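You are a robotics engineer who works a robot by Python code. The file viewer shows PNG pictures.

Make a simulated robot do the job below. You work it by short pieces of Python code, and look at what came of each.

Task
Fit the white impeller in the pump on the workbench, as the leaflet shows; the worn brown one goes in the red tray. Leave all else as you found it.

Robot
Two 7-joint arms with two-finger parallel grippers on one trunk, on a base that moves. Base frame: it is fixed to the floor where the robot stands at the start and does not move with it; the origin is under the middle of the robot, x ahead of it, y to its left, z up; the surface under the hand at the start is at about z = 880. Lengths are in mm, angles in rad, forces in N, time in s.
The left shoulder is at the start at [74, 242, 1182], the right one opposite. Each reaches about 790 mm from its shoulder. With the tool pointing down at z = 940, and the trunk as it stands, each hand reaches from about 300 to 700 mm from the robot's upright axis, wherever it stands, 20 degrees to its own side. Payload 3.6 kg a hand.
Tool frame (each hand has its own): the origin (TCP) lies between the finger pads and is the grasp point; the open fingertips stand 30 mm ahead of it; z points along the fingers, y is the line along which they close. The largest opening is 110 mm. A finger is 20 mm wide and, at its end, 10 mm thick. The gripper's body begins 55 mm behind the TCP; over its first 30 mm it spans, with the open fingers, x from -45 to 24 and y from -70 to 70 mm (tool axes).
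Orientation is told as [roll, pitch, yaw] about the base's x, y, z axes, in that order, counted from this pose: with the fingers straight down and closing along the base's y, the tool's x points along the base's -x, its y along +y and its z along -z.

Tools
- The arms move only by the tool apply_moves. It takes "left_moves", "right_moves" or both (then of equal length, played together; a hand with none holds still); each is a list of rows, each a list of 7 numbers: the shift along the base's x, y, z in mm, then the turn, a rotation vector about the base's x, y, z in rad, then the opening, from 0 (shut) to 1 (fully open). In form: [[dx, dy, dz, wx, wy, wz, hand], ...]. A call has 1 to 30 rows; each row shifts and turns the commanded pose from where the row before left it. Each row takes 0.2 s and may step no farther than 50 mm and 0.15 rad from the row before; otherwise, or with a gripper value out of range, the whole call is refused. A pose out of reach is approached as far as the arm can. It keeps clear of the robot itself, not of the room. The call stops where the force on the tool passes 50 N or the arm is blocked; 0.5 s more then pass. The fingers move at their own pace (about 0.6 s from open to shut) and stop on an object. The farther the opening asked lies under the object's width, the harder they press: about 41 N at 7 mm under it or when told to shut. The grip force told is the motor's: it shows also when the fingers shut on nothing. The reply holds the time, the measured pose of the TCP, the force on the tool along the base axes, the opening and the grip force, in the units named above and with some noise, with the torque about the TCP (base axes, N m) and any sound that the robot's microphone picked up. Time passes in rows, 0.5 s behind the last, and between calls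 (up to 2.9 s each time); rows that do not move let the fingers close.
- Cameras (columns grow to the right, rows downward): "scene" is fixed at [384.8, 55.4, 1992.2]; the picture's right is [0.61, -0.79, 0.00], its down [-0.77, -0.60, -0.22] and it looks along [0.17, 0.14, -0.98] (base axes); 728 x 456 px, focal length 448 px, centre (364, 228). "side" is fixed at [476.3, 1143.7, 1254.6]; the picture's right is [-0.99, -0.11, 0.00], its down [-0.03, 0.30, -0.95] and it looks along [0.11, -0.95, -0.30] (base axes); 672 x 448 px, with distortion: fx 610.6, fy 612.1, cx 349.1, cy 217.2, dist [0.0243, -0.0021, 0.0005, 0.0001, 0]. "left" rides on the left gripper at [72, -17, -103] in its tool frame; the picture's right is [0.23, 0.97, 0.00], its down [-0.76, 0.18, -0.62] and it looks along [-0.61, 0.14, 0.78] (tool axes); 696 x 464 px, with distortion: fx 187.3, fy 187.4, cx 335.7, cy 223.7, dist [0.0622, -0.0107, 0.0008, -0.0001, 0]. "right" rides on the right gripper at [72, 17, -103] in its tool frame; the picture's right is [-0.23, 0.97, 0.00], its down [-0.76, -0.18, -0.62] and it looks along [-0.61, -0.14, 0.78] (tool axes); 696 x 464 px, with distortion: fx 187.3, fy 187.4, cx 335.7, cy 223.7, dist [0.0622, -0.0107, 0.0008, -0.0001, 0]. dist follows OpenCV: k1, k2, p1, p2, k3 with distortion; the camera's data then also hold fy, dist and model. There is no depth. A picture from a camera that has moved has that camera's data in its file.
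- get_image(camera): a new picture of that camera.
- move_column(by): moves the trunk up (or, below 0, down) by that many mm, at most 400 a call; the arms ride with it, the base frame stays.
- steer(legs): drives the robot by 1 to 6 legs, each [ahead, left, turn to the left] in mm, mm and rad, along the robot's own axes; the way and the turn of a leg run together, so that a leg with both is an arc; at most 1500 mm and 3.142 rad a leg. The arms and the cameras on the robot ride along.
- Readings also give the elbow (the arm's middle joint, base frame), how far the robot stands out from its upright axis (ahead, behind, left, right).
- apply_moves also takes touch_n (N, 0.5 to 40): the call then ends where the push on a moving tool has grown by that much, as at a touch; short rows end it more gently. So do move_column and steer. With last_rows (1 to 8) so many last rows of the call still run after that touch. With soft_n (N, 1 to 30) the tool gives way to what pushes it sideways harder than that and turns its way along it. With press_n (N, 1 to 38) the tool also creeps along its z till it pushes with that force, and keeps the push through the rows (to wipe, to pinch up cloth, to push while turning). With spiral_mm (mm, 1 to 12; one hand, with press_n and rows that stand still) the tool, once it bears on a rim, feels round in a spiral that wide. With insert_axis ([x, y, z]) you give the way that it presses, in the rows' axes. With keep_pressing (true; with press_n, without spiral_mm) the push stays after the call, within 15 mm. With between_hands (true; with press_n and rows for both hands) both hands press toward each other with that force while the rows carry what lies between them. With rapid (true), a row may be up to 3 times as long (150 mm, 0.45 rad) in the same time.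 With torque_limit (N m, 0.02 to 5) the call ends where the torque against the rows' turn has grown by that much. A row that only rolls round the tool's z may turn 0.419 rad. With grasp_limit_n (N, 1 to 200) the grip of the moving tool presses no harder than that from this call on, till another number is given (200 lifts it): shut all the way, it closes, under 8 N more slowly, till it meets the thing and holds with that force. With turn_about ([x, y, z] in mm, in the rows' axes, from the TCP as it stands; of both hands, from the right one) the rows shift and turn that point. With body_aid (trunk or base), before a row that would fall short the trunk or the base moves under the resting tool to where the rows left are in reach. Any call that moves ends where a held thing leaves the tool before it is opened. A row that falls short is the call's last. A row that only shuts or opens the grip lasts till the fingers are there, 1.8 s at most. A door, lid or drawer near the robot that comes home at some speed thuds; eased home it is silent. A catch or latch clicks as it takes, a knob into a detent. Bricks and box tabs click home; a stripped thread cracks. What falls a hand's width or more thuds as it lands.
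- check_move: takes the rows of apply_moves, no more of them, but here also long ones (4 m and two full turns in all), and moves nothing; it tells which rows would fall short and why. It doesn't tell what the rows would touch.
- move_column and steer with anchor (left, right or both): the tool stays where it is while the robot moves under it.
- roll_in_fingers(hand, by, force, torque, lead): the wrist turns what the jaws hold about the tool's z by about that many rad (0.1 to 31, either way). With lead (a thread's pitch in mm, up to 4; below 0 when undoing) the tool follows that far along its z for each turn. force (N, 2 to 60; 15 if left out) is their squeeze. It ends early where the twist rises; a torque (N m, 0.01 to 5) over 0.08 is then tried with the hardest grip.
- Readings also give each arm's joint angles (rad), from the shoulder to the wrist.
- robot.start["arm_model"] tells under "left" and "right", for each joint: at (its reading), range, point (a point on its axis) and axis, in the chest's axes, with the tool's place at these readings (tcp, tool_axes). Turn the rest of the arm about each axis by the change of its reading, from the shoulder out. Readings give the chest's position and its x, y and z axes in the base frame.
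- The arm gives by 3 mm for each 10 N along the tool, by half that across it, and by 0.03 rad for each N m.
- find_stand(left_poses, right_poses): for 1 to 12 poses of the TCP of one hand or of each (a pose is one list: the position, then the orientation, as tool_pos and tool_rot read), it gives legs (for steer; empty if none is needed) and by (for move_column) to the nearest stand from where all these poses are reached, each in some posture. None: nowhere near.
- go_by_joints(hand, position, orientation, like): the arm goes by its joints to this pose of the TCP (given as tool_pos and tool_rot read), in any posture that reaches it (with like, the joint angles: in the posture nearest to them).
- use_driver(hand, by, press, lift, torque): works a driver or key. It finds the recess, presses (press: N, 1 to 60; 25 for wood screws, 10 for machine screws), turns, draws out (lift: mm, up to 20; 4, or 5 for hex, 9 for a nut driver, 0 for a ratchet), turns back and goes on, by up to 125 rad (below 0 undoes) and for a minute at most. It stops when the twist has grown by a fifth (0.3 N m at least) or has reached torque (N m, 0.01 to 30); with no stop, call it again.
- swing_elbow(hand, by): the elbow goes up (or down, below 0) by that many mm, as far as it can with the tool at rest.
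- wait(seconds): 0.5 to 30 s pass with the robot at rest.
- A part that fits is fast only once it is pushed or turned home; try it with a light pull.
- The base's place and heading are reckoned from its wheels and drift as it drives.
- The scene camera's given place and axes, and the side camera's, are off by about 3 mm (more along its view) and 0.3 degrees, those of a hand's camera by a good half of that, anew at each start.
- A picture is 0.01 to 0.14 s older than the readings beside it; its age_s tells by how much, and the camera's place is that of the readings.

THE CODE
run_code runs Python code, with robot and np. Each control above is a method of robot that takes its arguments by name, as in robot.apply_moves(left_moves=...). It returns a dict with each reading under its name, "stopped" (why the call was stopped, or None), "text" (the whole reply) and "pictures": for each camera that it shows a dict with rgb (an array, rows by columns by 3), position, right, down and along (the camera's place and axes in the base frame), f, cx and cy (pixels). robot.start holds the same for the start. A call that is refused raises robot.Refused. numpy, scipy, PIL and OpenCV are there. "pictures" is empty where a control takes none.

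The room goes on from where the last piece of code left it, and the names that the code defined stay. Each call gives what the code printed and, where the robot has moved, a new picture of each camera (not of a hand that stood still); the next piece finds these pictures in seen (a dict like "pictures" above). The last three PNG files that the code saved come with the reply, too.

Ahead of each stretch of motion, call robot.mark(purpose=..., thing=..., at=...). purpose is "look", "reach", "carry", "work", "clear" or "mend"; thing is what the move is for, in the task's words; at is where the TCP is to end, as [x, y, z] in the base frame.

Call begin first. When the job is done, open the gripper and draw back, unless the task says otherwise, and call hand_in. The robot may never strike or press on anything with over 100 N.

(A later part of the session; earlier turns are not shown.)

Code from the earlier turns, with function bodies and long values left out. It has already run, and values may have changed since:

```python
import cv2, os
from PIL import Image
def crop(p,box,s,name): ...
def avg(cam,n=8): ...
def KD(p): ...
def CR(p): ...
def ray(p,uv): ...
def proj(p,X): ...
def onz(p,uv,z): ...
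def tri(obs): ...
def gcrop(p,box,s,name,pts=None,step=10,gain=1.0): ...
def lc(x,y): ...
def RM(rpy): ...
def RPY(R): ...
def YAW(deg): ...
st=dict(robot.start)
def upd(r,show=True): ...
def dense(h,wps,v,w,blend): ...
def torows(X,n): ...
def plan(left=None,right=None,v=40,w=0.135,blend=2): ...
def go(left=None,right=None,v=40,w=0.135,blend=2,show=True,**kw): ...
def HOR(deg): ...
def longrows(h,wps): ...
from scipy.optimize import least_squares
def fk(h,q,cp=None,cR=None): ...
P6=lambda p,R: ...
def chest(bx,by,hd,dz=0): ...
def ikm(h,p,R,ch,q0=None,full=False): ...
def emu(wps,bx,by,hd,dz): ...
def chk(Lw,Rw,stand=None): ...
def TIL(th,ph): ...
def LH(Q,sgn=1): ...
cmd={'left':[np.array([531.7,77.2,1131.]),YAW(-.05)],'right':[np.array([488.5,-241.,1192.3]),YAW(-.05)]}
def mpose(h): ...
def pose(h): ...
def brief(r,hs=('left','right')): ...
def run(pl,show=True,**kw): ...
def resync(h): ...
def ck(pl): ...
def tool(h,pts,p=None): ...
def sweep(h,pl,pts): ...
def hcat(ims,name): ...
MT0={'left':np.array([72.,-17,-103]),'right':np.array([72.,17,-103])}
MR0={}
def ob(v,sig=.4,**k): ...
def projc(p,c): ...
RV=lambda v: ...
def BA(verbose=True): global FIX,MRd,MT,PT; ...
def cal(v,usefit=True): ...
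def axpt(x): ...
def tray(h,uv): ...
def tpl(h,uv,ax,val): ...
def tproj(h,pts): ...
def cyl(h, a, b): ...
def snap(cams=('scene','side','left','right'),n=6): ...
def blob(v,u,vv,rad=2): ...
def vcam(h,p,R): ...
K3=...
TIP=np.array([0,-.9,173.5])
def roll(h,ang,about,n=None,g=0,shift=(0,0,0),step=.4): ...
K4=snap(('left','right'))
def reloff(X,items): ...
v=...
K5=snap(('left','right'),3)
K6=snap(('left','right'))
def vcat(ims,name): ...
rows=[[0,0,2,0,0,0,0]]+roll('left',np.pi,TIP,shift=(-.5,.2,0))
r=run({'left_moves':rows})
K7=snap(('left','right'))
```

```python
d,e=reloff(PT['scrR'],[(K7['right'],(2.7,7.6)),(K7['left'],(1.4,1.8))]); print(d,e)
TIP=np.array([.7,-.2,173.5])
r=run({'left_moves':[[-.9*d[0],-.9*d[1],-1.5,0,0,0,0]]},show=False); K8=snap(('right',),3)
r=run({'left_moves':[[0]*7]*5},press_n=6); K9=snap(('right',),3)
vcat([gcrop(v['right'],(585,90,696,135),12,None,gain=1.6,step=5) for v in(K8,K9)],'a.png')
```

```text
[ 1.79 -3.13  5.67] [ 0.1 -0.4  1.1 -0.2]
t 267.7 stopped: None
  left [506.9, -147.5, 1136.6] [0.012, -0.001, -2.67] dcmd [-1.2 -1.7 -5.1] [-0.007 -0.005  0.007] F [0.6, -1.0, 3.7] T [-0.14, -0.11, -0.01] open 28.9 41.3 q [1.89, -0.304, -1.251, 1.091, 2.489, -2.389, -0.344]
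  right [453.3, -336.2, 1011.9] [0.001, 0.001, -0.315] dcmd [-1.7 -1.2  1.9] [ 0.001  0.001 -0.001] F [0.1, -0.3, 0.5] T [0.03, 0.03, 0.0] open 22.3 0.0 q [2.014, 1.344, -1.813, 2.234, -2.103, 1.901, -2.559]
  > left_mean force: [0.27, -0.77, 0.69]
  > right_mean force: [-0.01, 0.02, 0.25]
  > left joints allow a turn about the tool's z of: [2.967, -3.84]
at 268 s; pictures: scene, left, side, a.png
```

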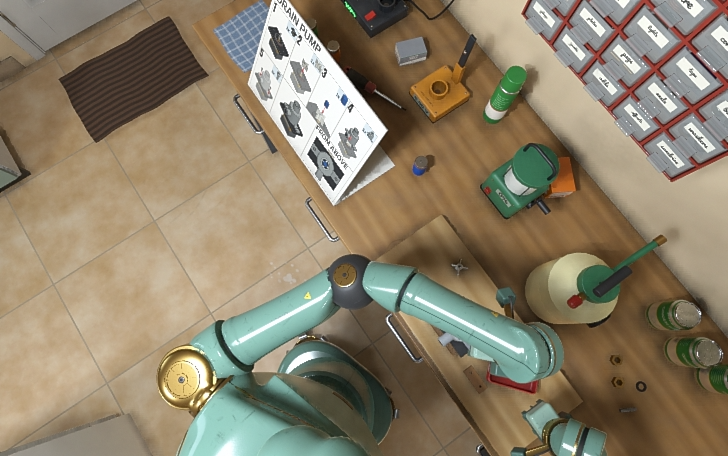

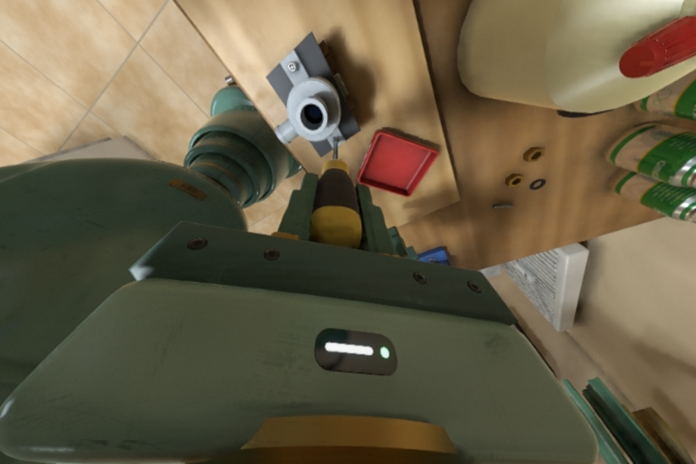

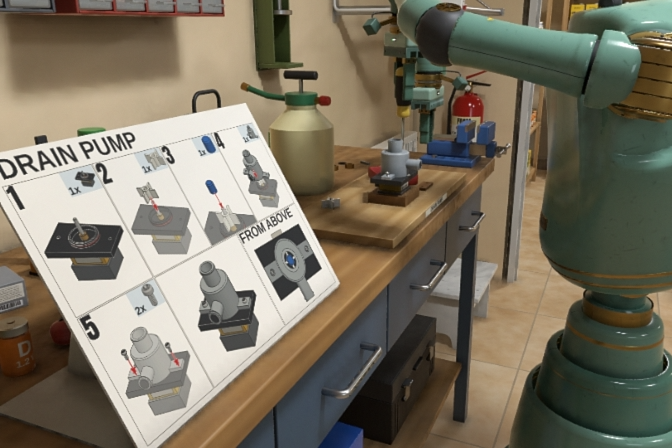

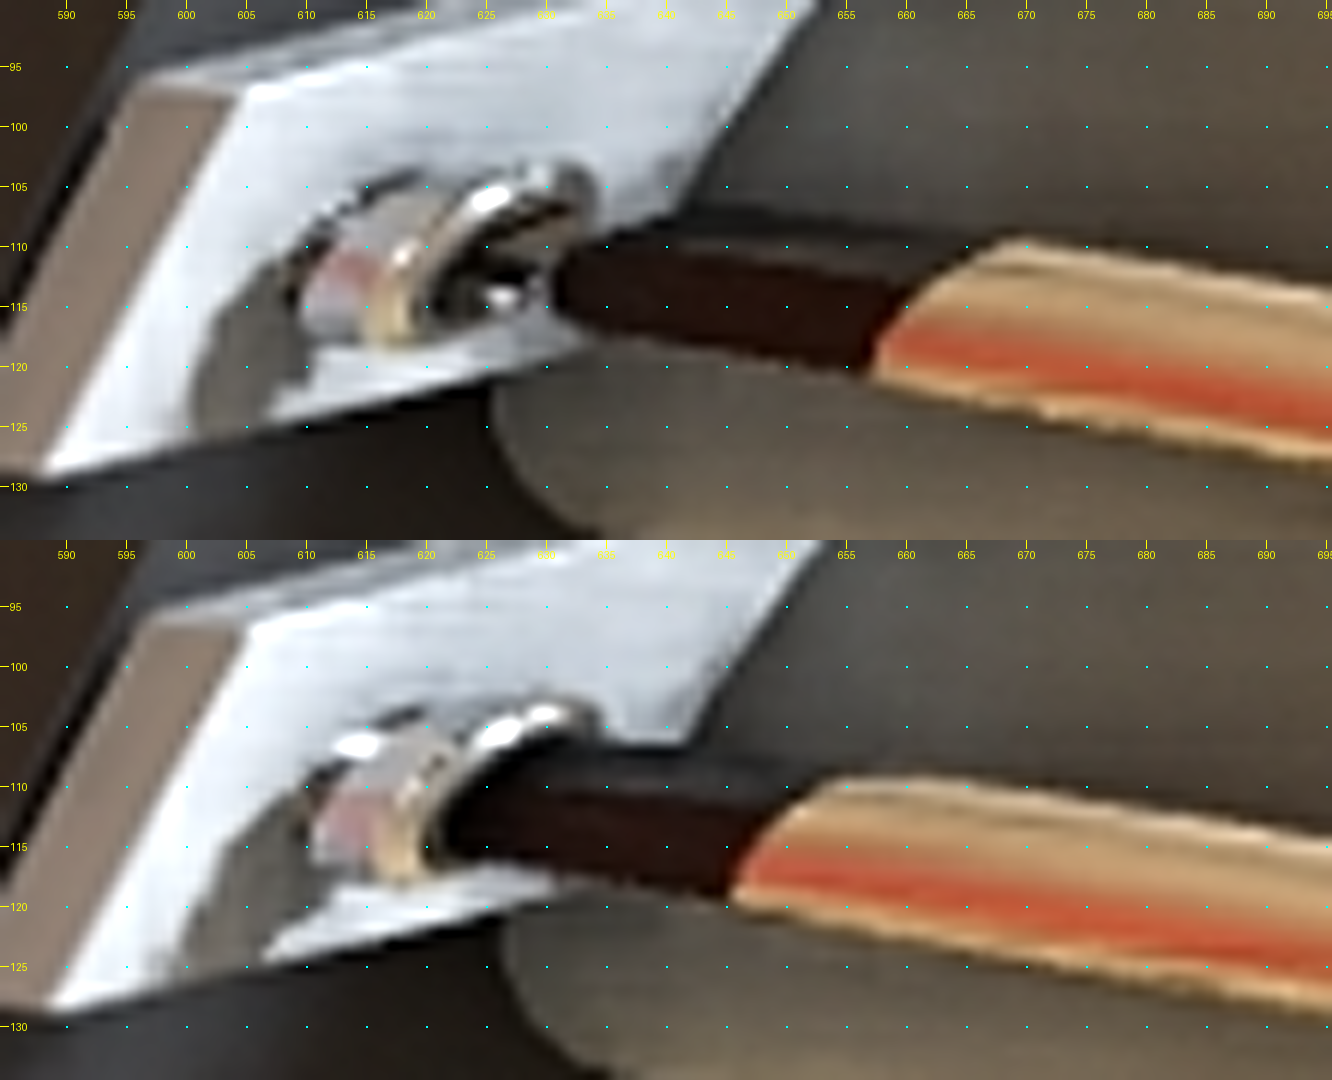

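```python
cmd['left'][0][2]=1136
r=run({'left_moves':roll('left',-np.pi,TIP,step=.33)},press_n=6); KA=snap(('right',),3)
r=run({'left_moves':[[0,0,3.5,0,0,0,0]]*2}); KB=snap(('right','left'),6)
vcat([gcrop(v['right'],(585,90,696,135),12,None,gain=1.6,step=5) for v in(K6,KA,KB)],'a.png')
```

```text
t 270.6 stopped: None
  left [506.2, -145.7, 1135.6] [-0.015, 0.005, 0.466] dcmd [-3.  -0.9 -0.4] [-0.011 -0.002  0.001] F [1.0, -1.7, 5.8] T [-0.33, -0.08, 0.01] open 28.9 41.3 q [2.342, -0.295, -1.894, 1.103, 2.861, -1.721, 2.241]
  right [454.2, -336.2, 1010.8] [0.003, 0.001, -0.315] dcmd [-0.8 -1.2  0.8] [ 0.003  0.    -0.001] F [-0.5, 0.2, 0.0] T [-0.01, -0.02, 0.0] open 22.3 0.1 q [2.014, 1.344, -1.813, 2.234, -2.103, 1.901, -2.559]
  > left joints allow a turn about the tool's z of: [6.109, -0.698]
t 271.5 stopped: None
  left [508.3, -145.8, 1140.9] [-0.001, 0.003, 0.465] dcmd [-0.9 -1.  -2.1] [ 0.002  0.002 -0.   ] F [-0.3, -0.8, -1.8] T [-0.02, 0.01, 0.02] open 28.9 41.1 q [2.311, -0.295, -1.841, 1.073, 2.841, -1.799, 2.288]
  right [453.6, -337.2, 1011.5] [0.001, 0.001, -0.315] dcmd [-1.4 -2.2  1.5] [ 0.001  0.001 -0.001] F [-0.1, -0.5, -0.2] T [0.0, 0.02, 0.0] open 22.3 0.0 q [2.014, 1.344, -1.813, 2.234, -2.103, 1.902, -2.559]
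  > left joints allow a turn about the tool's z of: [6.109, -0.698]
at 271 s; pictures: scene, left, side, a.png
```

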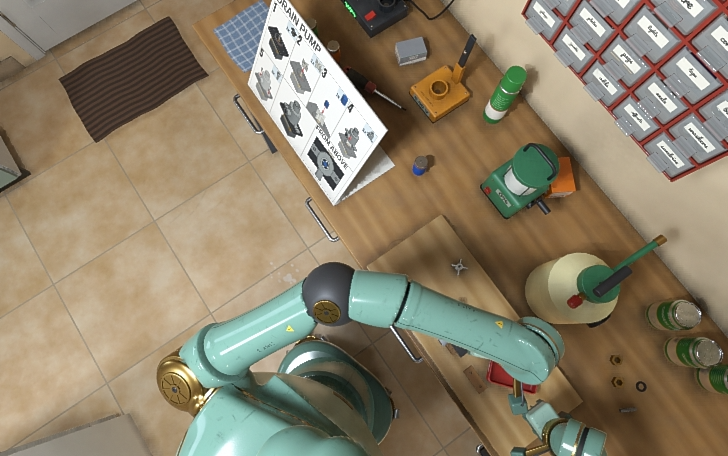

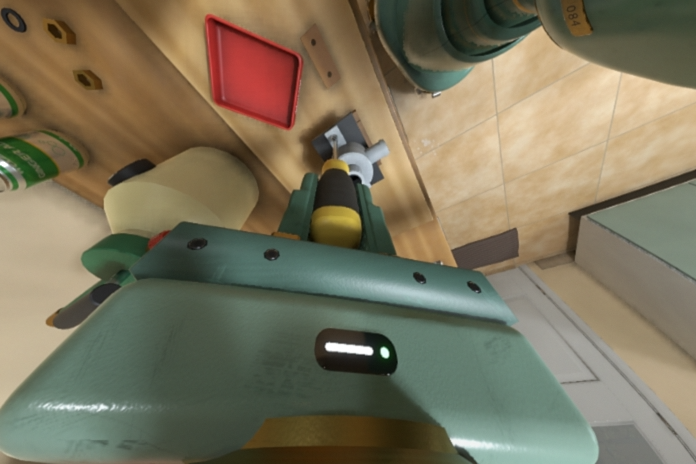

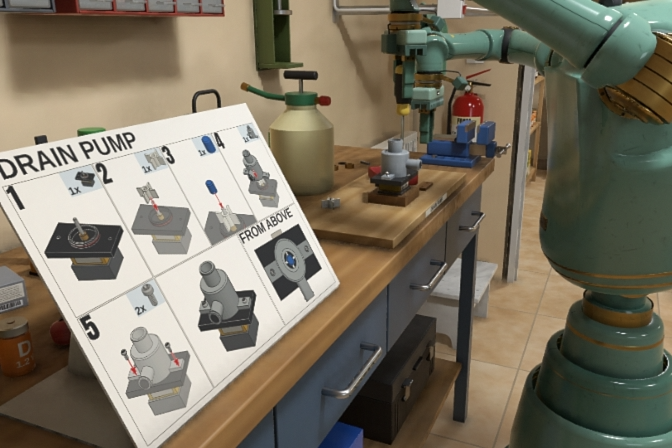

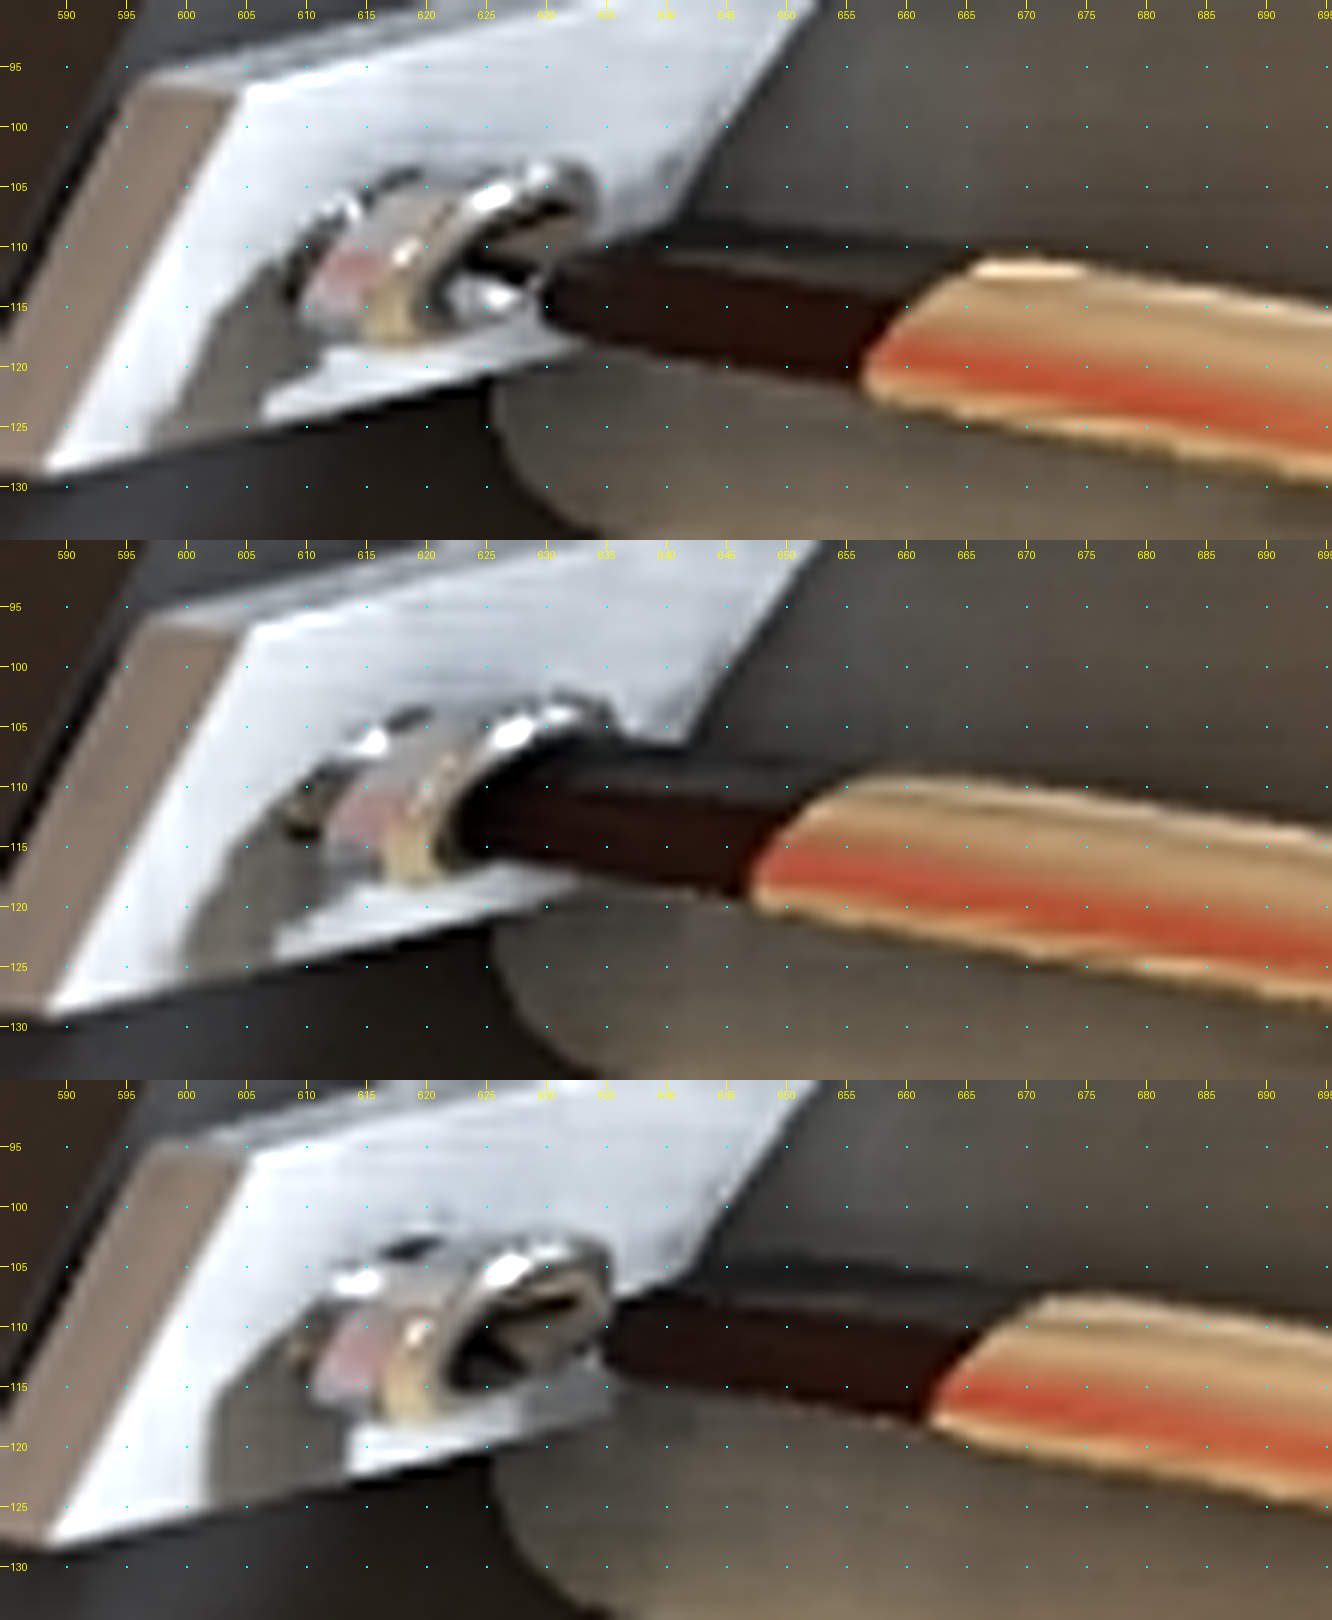

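```python
def shiftof(a,b,box):
    def f(v):
        g=cv2.resize(v['fl'].mean(2)[box[1]-4:box[3]+4,box[0]-4:box[2]+4],None,fx=10,fy=10,interpolation=cv2.INTER_CUBIC); g=np.log(g.clip(1)+20); return (g-cv2.GaussianBlur(g,(0,0),20)).astype(np.float32)
    m=cv2.matchTemplate(f(b),f(a)[40:-40,40:-40],cv2.TM_CCOEFF_NORMED); i,j=np.unravel_index(m.argmax(),m.shape); return np.array([j-40,i-40])/10,round(float(m.max()),2)
def rise(a,b):
    e,_=shiftof(a,b,(578,90,606,104)); e2,_=shiftof(a,b,(578,120,598,134)); h,c=shiftof(a,b,(613,102,628,119)); return (h-(e+e2)/2).round(2),c
print(rise(K9['right'],KA['right']),rise(K6['right'],KB['right']))
def stroke(ang,lift=5,shift=(0,0,0),press=6,cams=('right',),**kw):
    z0=pose('left')[0][2]
    rows=([[0,0,lift,0,0,0,0]] if lift else [])+roll('left',-ang,TIP,shift=shift)
    run({'left_moves':rows},show=False)
    r=run({'left_moves':[[0]*7]*6},press_n=press,show=False); a=(r['left_tool_pos'],r['left_ft_force'],r['left_torque']); s0=snap(cams,2)
    r=run({'left_moves':roll('left',ang,TIP,step=.36)},press_n=press,show=False,**kw)
    cmd['left'][0][2]=r['left_tool_pos'][2]; print(a,'->',r['left_tool_pos'],r['left_ft_force'],r['left_torque'],r['stopped'],[l for l in r['text'].split('\n') if 'sound' in l or 'heard' in l])
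    return s0,snap(cams,4)
s=[stroke(-1.5*np.pi,0,(.6,-1.3,-1))]
s.append(stroke(-1.5*np.pi,6))
print([rise(KA['right'],x[1]['right']) for x in s])
vcat([gcrop(v['right'],(585,95,696,130),10,None,gain=1.6,step=5) for v in(s[0][0],s[0][1],s[1][0],s[1][1])],'a.png')
```

```text
(array([ 1.15, -0.2 ]), 0.96) (array([ 2.45, -1.4 ]), 0.47)
([506.9, -146.5, 1137.3], [-0.2, -0.8, 3.6], [-0.16, -0.11, -0.01]) -> [507.3, -147.4, 1133.2] [-0.6, -2.2, 3.2] [-0.35, 0.0, -0.57] None []
([506.6, -147.0, 1136.6], [-0.6, -0.8, 3.8], [0.04, 0.08, 0.0]) -> [508.4, -146.8, 1132.0] [-0.2, -0.1, -0.3] [-0.02, 0.02, 0.02] stopped in row 14 (left hand): the held thing left the tool; the commanded pose is now the measured one []
[(array([-1.1,  0. ]), 0.9), (array([-1.5 ,  0.15]), 0.78)]
at 287 s; pictures: scene, left, side, a.png
```

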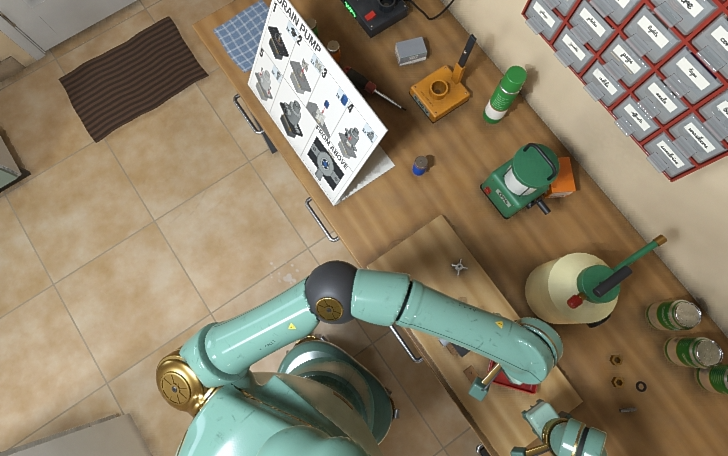

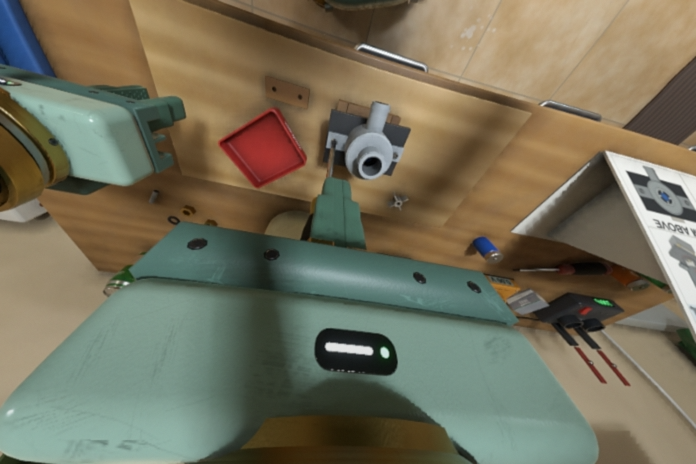

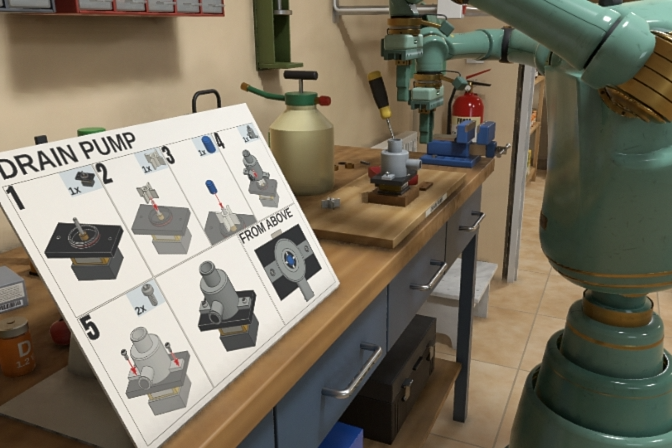

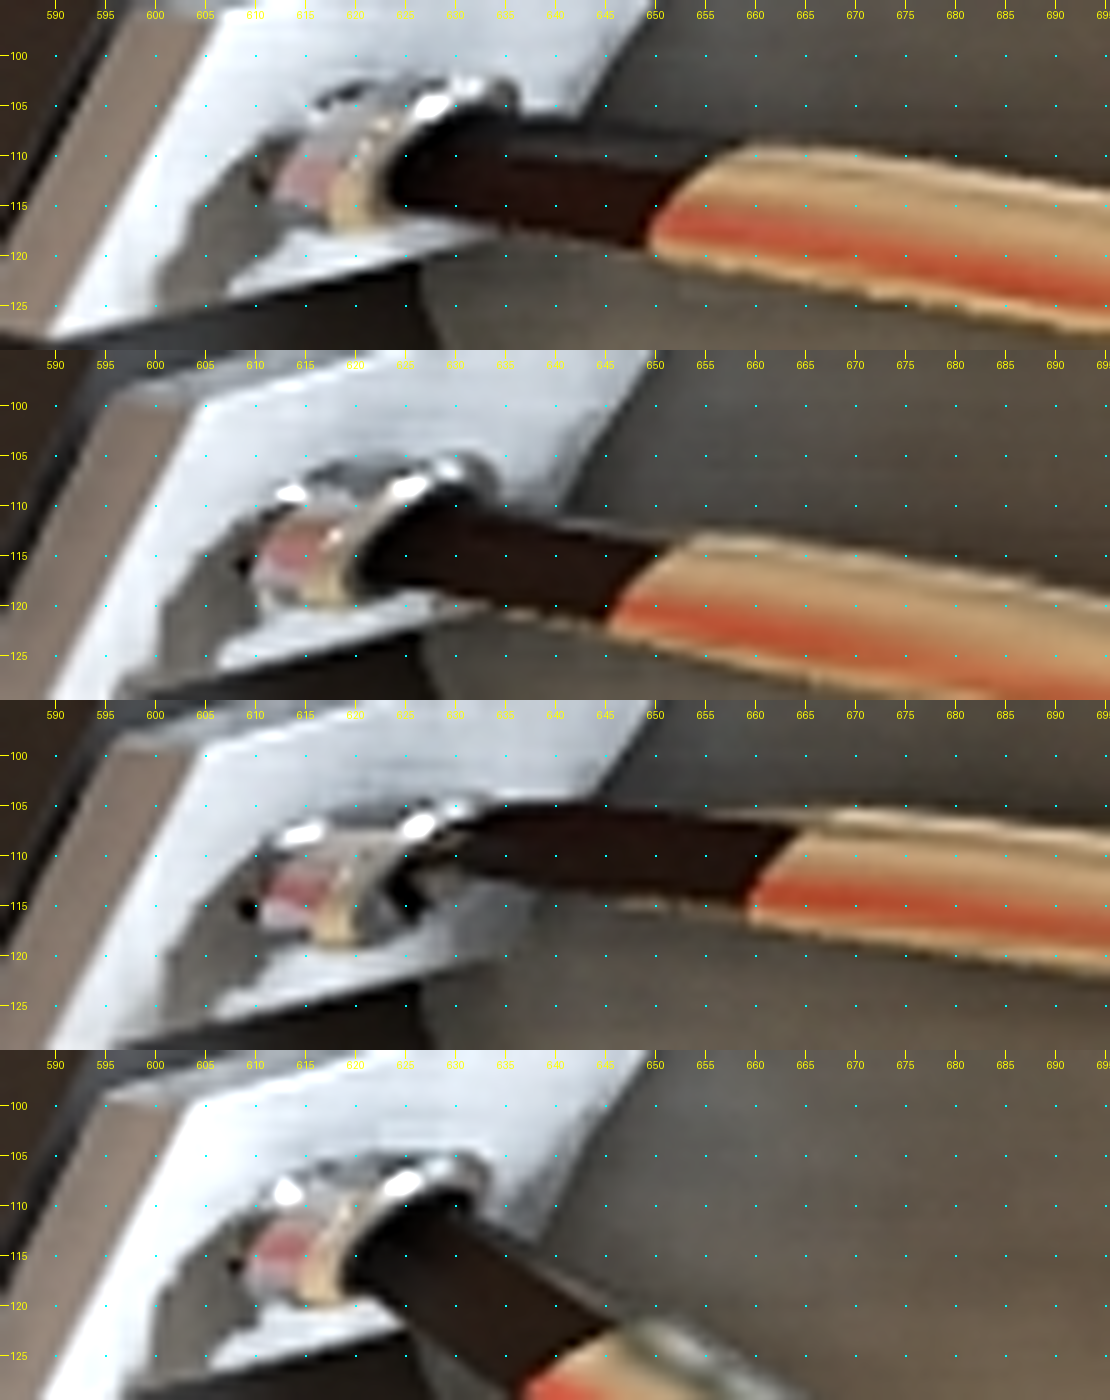

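```python
print(st['text']); resync('left')
M1=snap()
hcat([gcrop(M1['side'],(355,40,435,190),7,None,gain=1.3),gcrop(M1['left'],(290,90,420,250),6,None,gain=1.3)],'a.png')
gcrop(M1['right'],(480,20,696,330),4,'b.png',gain=1.4)
gcrop(M1['scene'],(440,300,620,440),6,'c.png',gain=1.2)
```

```text
time: 287.3
left_tool_pos: [508.4, -146.8, 1132.0]
left_tool_rot: [-0.002, 0.003, -0.302]
left_ft_force: [-0.2, -0.1, -0.3]
left_torque: [-0.02, 0.02, 0.02]
left_opening: 0.0
left_grip_force: 31.7
left_joint angles: [2.281, -0.297, -1.831, 1.082, 2.803, -1.789, 1.534]
left_elbow: [402.4, 122.8, 1329.8]
right_tool_pos: [453.8, -337.0, 1011.6]
right_tool_rot: [0.001, 0.001, -0.315]
right_ft_force: [-1.0, -0.2, -0.1]
right_torque: [0.02, -0.02, -0.01]
right_opening: 22.3
right_grip_force: 0.0
right_joint angles: [2.009, 1.344, -1.815, 2.232, -2.105, 1.895, -2.557]
right_elbow: [247.4, -542.4, 1204.0]
left joints allow a turn about the tool's z of: [5.236, -1.396]
trunk travel left (down, up): [-298.0, 465.0]
robot x, y, heading: [75.8, 2.0, -0.007]
stands out: [484.0, 301.0, 308.0, 607.0]
chest position: [133.8, -0.1, 1184.3]
chest axes: [[0.9886, -0.0013, -0.1503], [0.0013, 1.0, 0.0001], [0.1503, -0.0003, 0.9886]]
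stopped in row 14 (left hand): the held thing left the tool; the commanded pose is now the measured one
at 287 s; pictures: a.png, b.png, c.png
```

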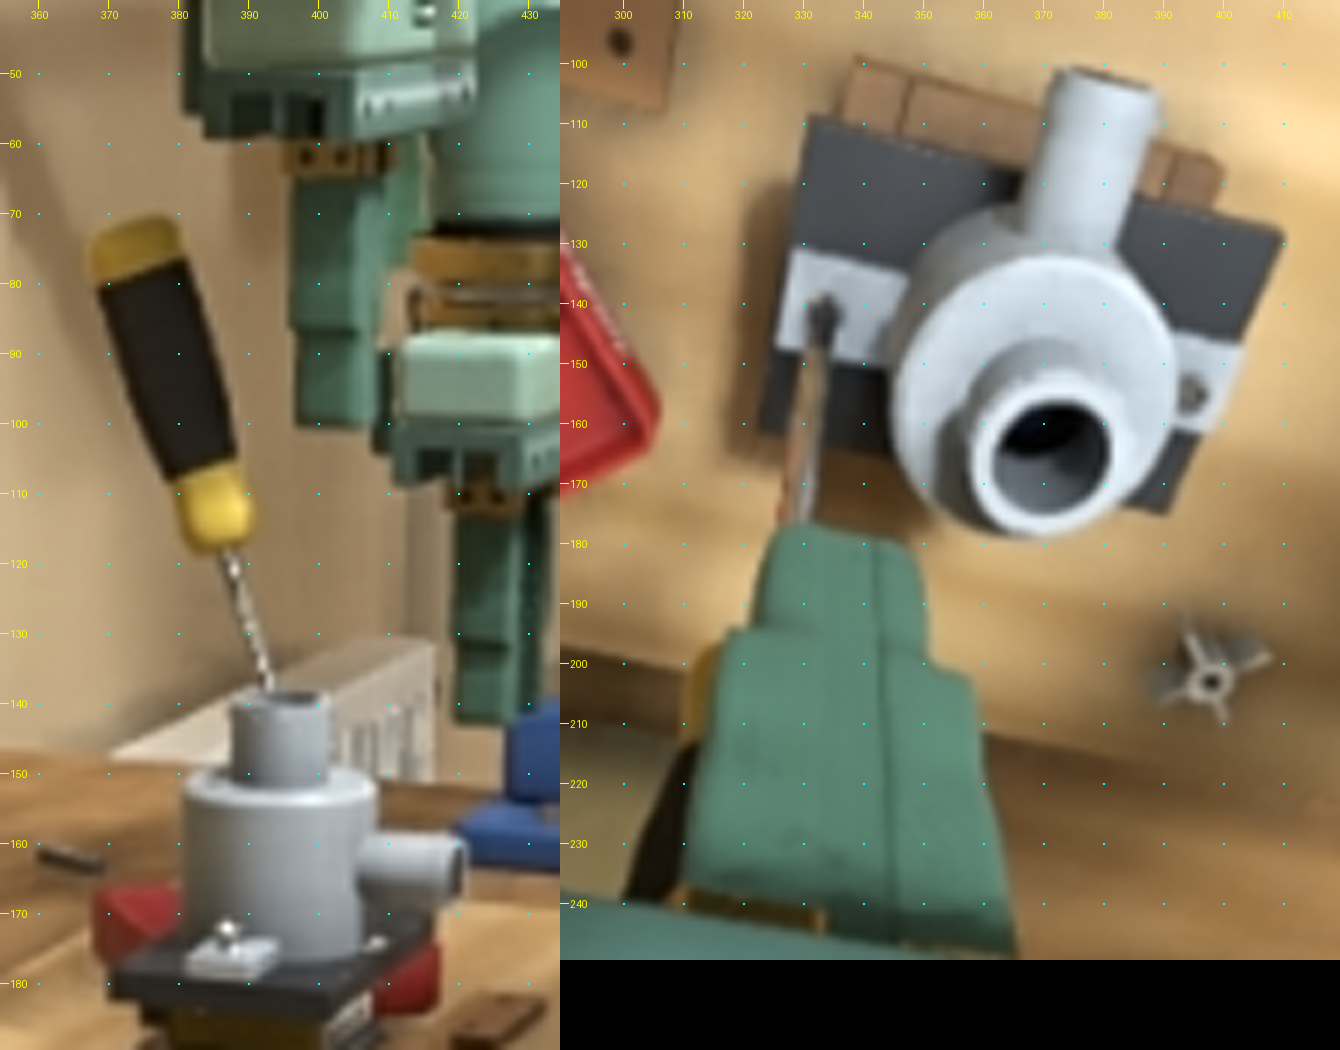

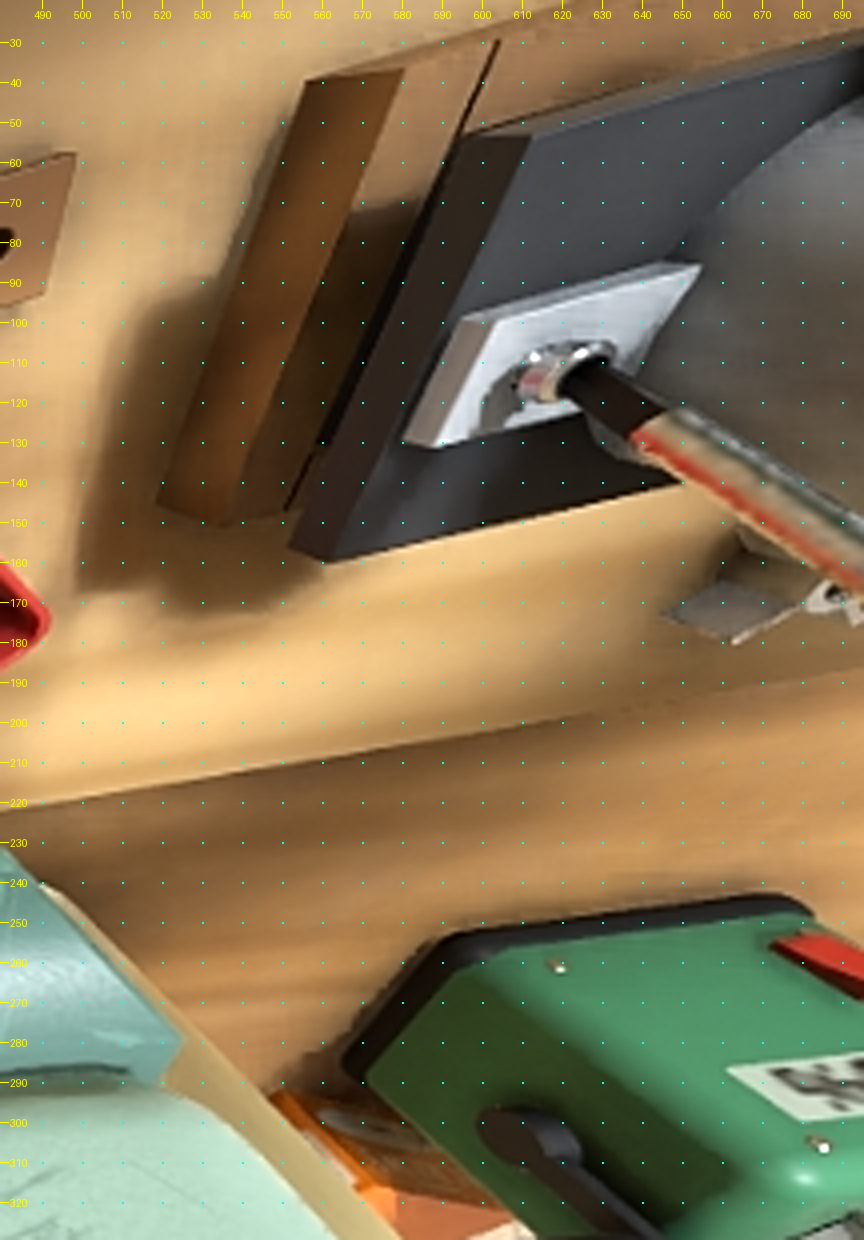

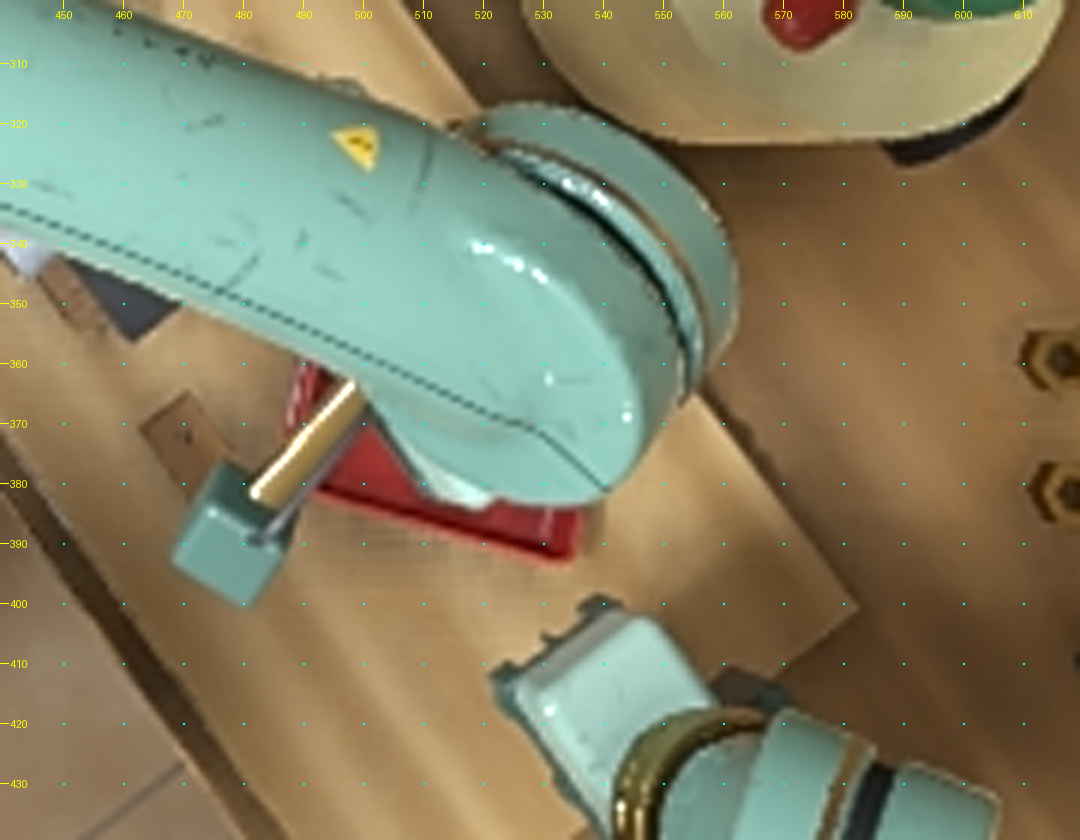

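```python
def pnp(v,obs,sp=1.5,show=True):
    # refine a hand view's pose from known points; returns calibrated view, stores tool pose in v['est']
    c=v['cam']; R=CR(v).T@MR0[c].T; p=(v['position']-R@MT0[c]+v['tcp'][c][0])/2
    X=np.array([PT[k] if isinstance(k,str) else k for k,_ in obs],float); uv=np.array([u for _,u in obs],float)
    def res(e):
        R2=RV(e[3:]/1e3)@R; return np.r_[((projc(v,(X-p-e[:3]-R2@MT[c])@(R2@MRd[c]))-uv)/.4).ravel(),e[:3]/sp,e[3:]/1.5]
    s=least_squares(res,np.zeros(6),loss='soft_l1',f_scale=2); e=s.x; R2=RV(e[3:]/1e3)@R; v['est']=(p+e[:3],R2); v['fit']=(p+e[:3]+R2@MT[c],R2@MRd[c])
    if show: print('pnp',c,'tool',v['est'][0].round(1),'-cmd',(v['est'][0]-v['tcp'][c][0]).round(1),'res',(s.fun[:-6]*.4).round(1))
    return cal(v)
def plane(v,a,b):
    o,d1=ray(v,a);_,d2=ray(v,b);n=np.cross(d1,d2);return o,n/np.linalg.norm(n)
pls=[plane(cal(M1['side']),(373.5,71.5),(392.5,138)),plane(cal(M1['right']),(644,126),(695,159.5)),plane(cal(M1['left']),(332.2,149),(328.5,176))]
N=np.array([n for o,n in pls]); u,sv,vt=np.linalg.svd(N); ax=vt[2]*np.sign(vt[2][2]); print(ax,sv,np.degrees(np.arccos(ax[2])))
for i,j in((0,1),(0,2),(1,2)):
    c=np.cross(N[i],N[j]);print(c/np.linalg.norm(c)*np.sign(c[2]),np.linalg.norm(c))
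def atz(z):
    b=np.array([n@o-n[2]*z for o,n in pls]); xy=np.linalg.lstsq(N[:,:2],b,rcond=None)[0]; return np.r_[xy,z],(N[:,:2]@xy-b).round(1)
print(atz(962),atz(1125))
tipP=atz(961.5)[0]; axp=[tipP+ax*s for s in(0,50,100,128,173.5,207)]
hcat([gcrop(cal(M1['side']),(355,40,435,190),7,None,gain=1.3,pts=axp),gcrop(cal(M1['left']),(290,120,370,250),8,None,gain=1.6,pts=axp)],'a.png')
```

```text
[ 0.30488377 -0.10152445  0.94696287] [1.30590065 1.13773909 0.01316214] 18.744163476384145
[ 0.29908319 -0.1171111   0.94701332] 0.8226662852898141
[ 0.2976784  -0.09246623  0.95017765] 0.9552546847781895
[ 0.32172755 -0.09779292  0.94176851] 0.7866088040137821
(array([ 511.06285049, -150.27131597,  962.        ]), array([-0.5,  0.6, -0.6])) (array([ 563.5354155 , -167.74529533, 1125.        ]), array([ 0.7, -0.8,  0.7]))
at 287 s; pictures: a.png
```

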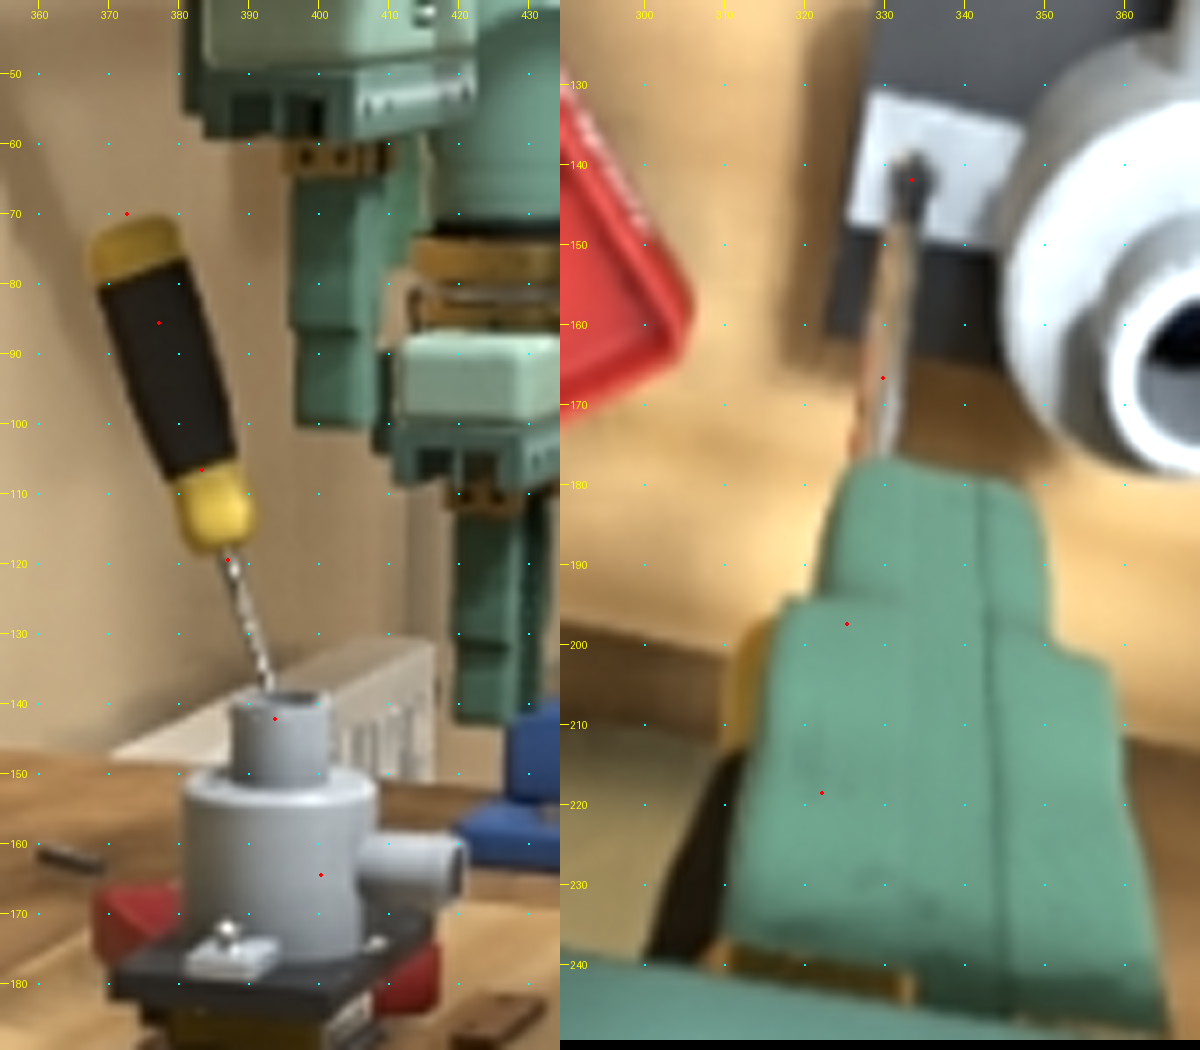

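```python
def alongz(z,R):
    a=R[:,2]; v=np.cross(a,z); return RV(v/np.linalg.norm(v)*np.arctan2(np.linalg.norm(v),a@z))@R
QG=alongz(-ax,pose('left')[1]); PG=tipP+ax*173.5
print(chk([(PG,QG)],None))
print(robot.find_stand(left_poses=[P6(PG,QG)])['text'])
col=tipP+ax*121
ch=(np.array(st['chest position']),np.array(st['chest axes']).T)
for az in(0,20,40,60,80):
    x=-ax; z=np.array([np.cos(np.radians(az)),np.sin(np.radians(az)),0]); z-=x*(x@z); z/=np.linalg.norm(z); Q=np.c_[x,np.cross(z,x),z]
    m,q=ikm('right',col-19*z,Q,ch,full=True)
    lp=([490,-60,1170],YAW(-30))
    print(az,round(m,2),q.round(2),chk([lp]*2,[(col-70*z,Q),(col-19*z,Q)]))
for sd in[(0,0,-15),(0,0,-20),(0,-60,0),(20,-60,0),(0,-30,-10)]:
    def em(p,R):
        Rz=RV([0,0,-np.radians(sd[2])]); c=np.array([79.5,0,0]); return c+Rz@(p-c-[sd[0],sd[1],0]),Rz@R
    print(sd,chk([em(*pose('left')),em(PG,QG)],[em(*pose('right'))]*2))
```

```text
left hand would fall short: row 1 (row 1: joint 2, 5 at its end; short by 39.0 mm and 0.209 rad; no clear posture reaches the last pose from here; it does with the base 71.0 mm ahead and -71.0 to the left; it does with the tool turned by [-0.436, -0.244, 0.122] rad about the base axes)
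legs: [[75.0, -75.0, 0.0], [0.0, 0.0, -0.262]]
by: 0.0
0 -0.42 [ 2.78 -0.29 -2.87  2.62 -3.28  1.51 -0.21] right hand would fall short: row 1, 2 (row 1: joint 4 at its end; short by 133.0 mm and 0.89 rad; the last pose is in reach with the trunk moved by 100.0 mm)
20 -0.34 [ 0.33  0.52 -0.23  2.61 -3.2   1.46 -2.97] right hand would fall short: row 1, 2 (row 1: joint 4 at its end; short by 113.0 mm and 0.925 rad; the last pose is in reach with the trunk moved by 50.0 mm)
40 0.07 [ 0.59  1.25 -0.63  2.44 -2.79  0.45 -2.18] right hand would fall short: row 1, 2 (row 1: joint 4 at its end; short by 84.0 mm and 0.855 rad; another posture of the arm reaches the last pose)
60 0.32 [ 1.59  1.35 -1.77  2.2  -2.54 -0.3  -1.94] right hand would fall short: row 1, 2 (row 1: joint 7 at its end; short by 42.0 mm and 0.559 rad; another posture of the arm reaches the last pose)
80 -1.21 [ 3.57  2.63 -3.12  1.91 -1.57  1.47 -4.21] right hand would fall short: row 1, 2 (row 1: joint 7 at its end; short by 77.0 mm and 1.082 rad; another posture of the arm reaches the last pose)
(0, 0, -15) left hand would fall short: row 2 (row 2: joint 5 at its end; short by 9.0 mm and 0.052 rad; another posture of the arm reaches the last pose)
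(0, 0, -20) left hand would fall short: row 2 (row 2: joint 5 at its end; short by 13.0 mm and 0.07 rad; another posture of the arm reaches the last pose)
(0, -60, 0) left hand would fall short: row 2 (row 2: joint 2, 5, 6 at its end; short by 9.0 mm and 0.052 rad; no clear posture reaches the last pose from here; it does with the base 100.0 mm ahead and 0.0 to the left; it does with the tool turned by [-0.157, -0.506, 0.0] rad about the base axes)
(20, -60, 0) left hand would fall short: row 2 (row 2: joint 5 at its end; short by 16.0 mm and 0.087 rad; another posture of the arm reaches the last pose)
(0, -30, -10) left hand would fall short: row 2 (row 2: joint 5 at its end; short by 13.0 mm and 0.07 rad; another posture of the arm reaches the last pose)
at 287 s; pictures: scene, side
```

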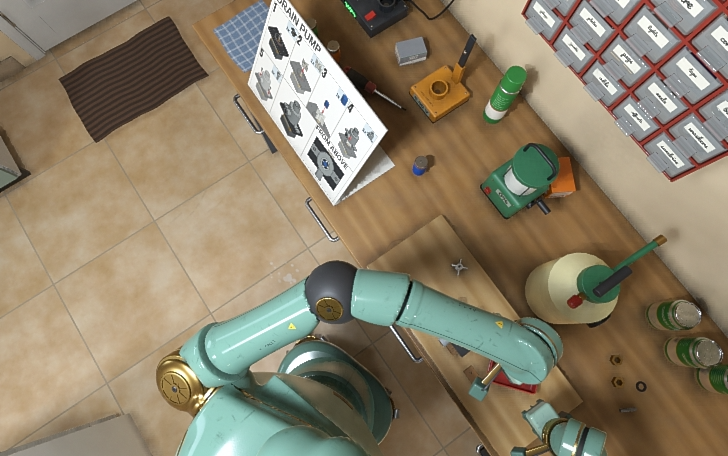

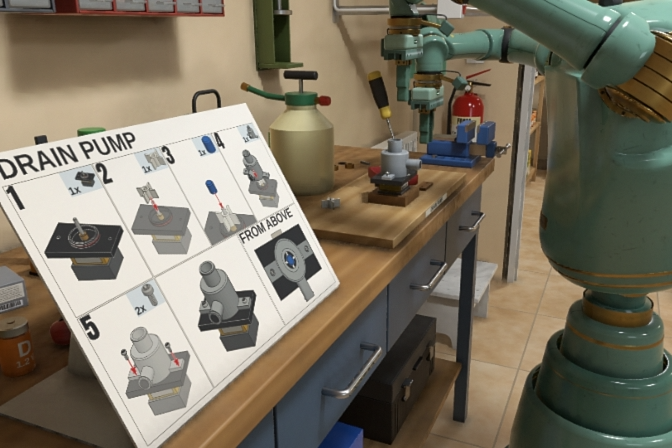

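```python
gp=tipP+ax*82
for az,ph in((-18,30),(-18,40),(0,35),(20,40),(35,45)):
    z=TIL(az,ph)[:,2]; y=np.cross(z,-ax); y/=np.linalg.norm(y); Q=np.c_[np.cross(y,z),y,z]
    ang=np.degrees(np.arccos(-ax@z))
    m,q=ikm('right',gp-17*z,Q,ch,full=True)
    lp=([540,170,1190],YAW(-60))
    Q2=TIL(55,ang-5); a2=Q2@(Q.T@-ax); g2=np.array([590,60,1030.]); y2=-Q2[:,1]; QL2=np.c_[np.cross(y2,a2),y2,a2]; PL2=g2-a2*91.5
    m2,q2=ikm('right',g2-17*Q2[:,2],Q2,ch,full=True)
    print(az,ph,'angle',ang.round(),round(m,2),q.round(2),round(m2,2),q2.round(2),'cam',(gp+Q@[72,17,-120]).round(),np.degrees(RPY(Q)).round())
    print('   ',chk([([515,0,1170],YAW(-30)),lp,lp,lp,(PL2+[25,50,30],QL2),(PL2,QL2)],[([465,-290,1070],YAW(-18)),(gp-60*z,Q),(gp-17*z,Q),(gp-17*z+[20,0,80],Q),(g2-17*Q2[:,2],Q2),(g2-17*Q2[:,2],Q2)]))
```

```text
-18 30 angle 49.0 0.25 [ 2.24  0.61 -1.99  2.26 -2.32  1.68 -1.69] -0.01 [ 2.55 -0.07 -2.57  1.88 -0.65 -0.13 -3.01] cam [ 425. -104. 1107.] [  0. -30. -18.]
    every row is in reach
-18 40 angle 59.0 0.16 [ 2.24  0.56 -2.03  2.35 -2.55  1.79 -1.57] -0.06 [ 2.52 -0.06 -2.62  1.97 -0.46 -0.46 -3.06] cam [ 415. -101. 1085.] [  0. -40. -18.]
    every row is in reach
0 35 angle 53.0 0.14 [ 2.16  0.76 -1.94  2.38 -2.49  1.6  -1.8 ] -0.03 [ 2.55 -0.07 -2.6   1.93 -0.55 -0.28 -3.04] cam [ 410. -133. 1098.] [  5. -35.  -9.]
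    every row is in reach
20 40 angle 56.0 0.07 [ 2.01  0.97 -1.82  2.44 -2.53  1.38 -2.01] -0.05 [ 2.54 -0.07 -2.61  1.95 -0.51 -0.36 -3.05] cam [ 404. -170. 1089.] [ 11. -39.   2.]
    right hand would fall short: row 2 (row 2: joint 4 at its end; short by 5.0 mm and 0.035 rad; the last pose is in reach with the trunk moved by 50.0 mm)
35 45 angle 58.0 0.08 [ 1.87  1.13 -1.72  2.43 -2.43  1.11 -2.23] -0.05 [ 2.53 -0.07 -2.62  1.96 -0.48 -0.43 -3.06] cam [ 408. -202. 1079.] [ 17. -42.  11.]
    every row is in reach
at 287 s; pictures: scene, side
```

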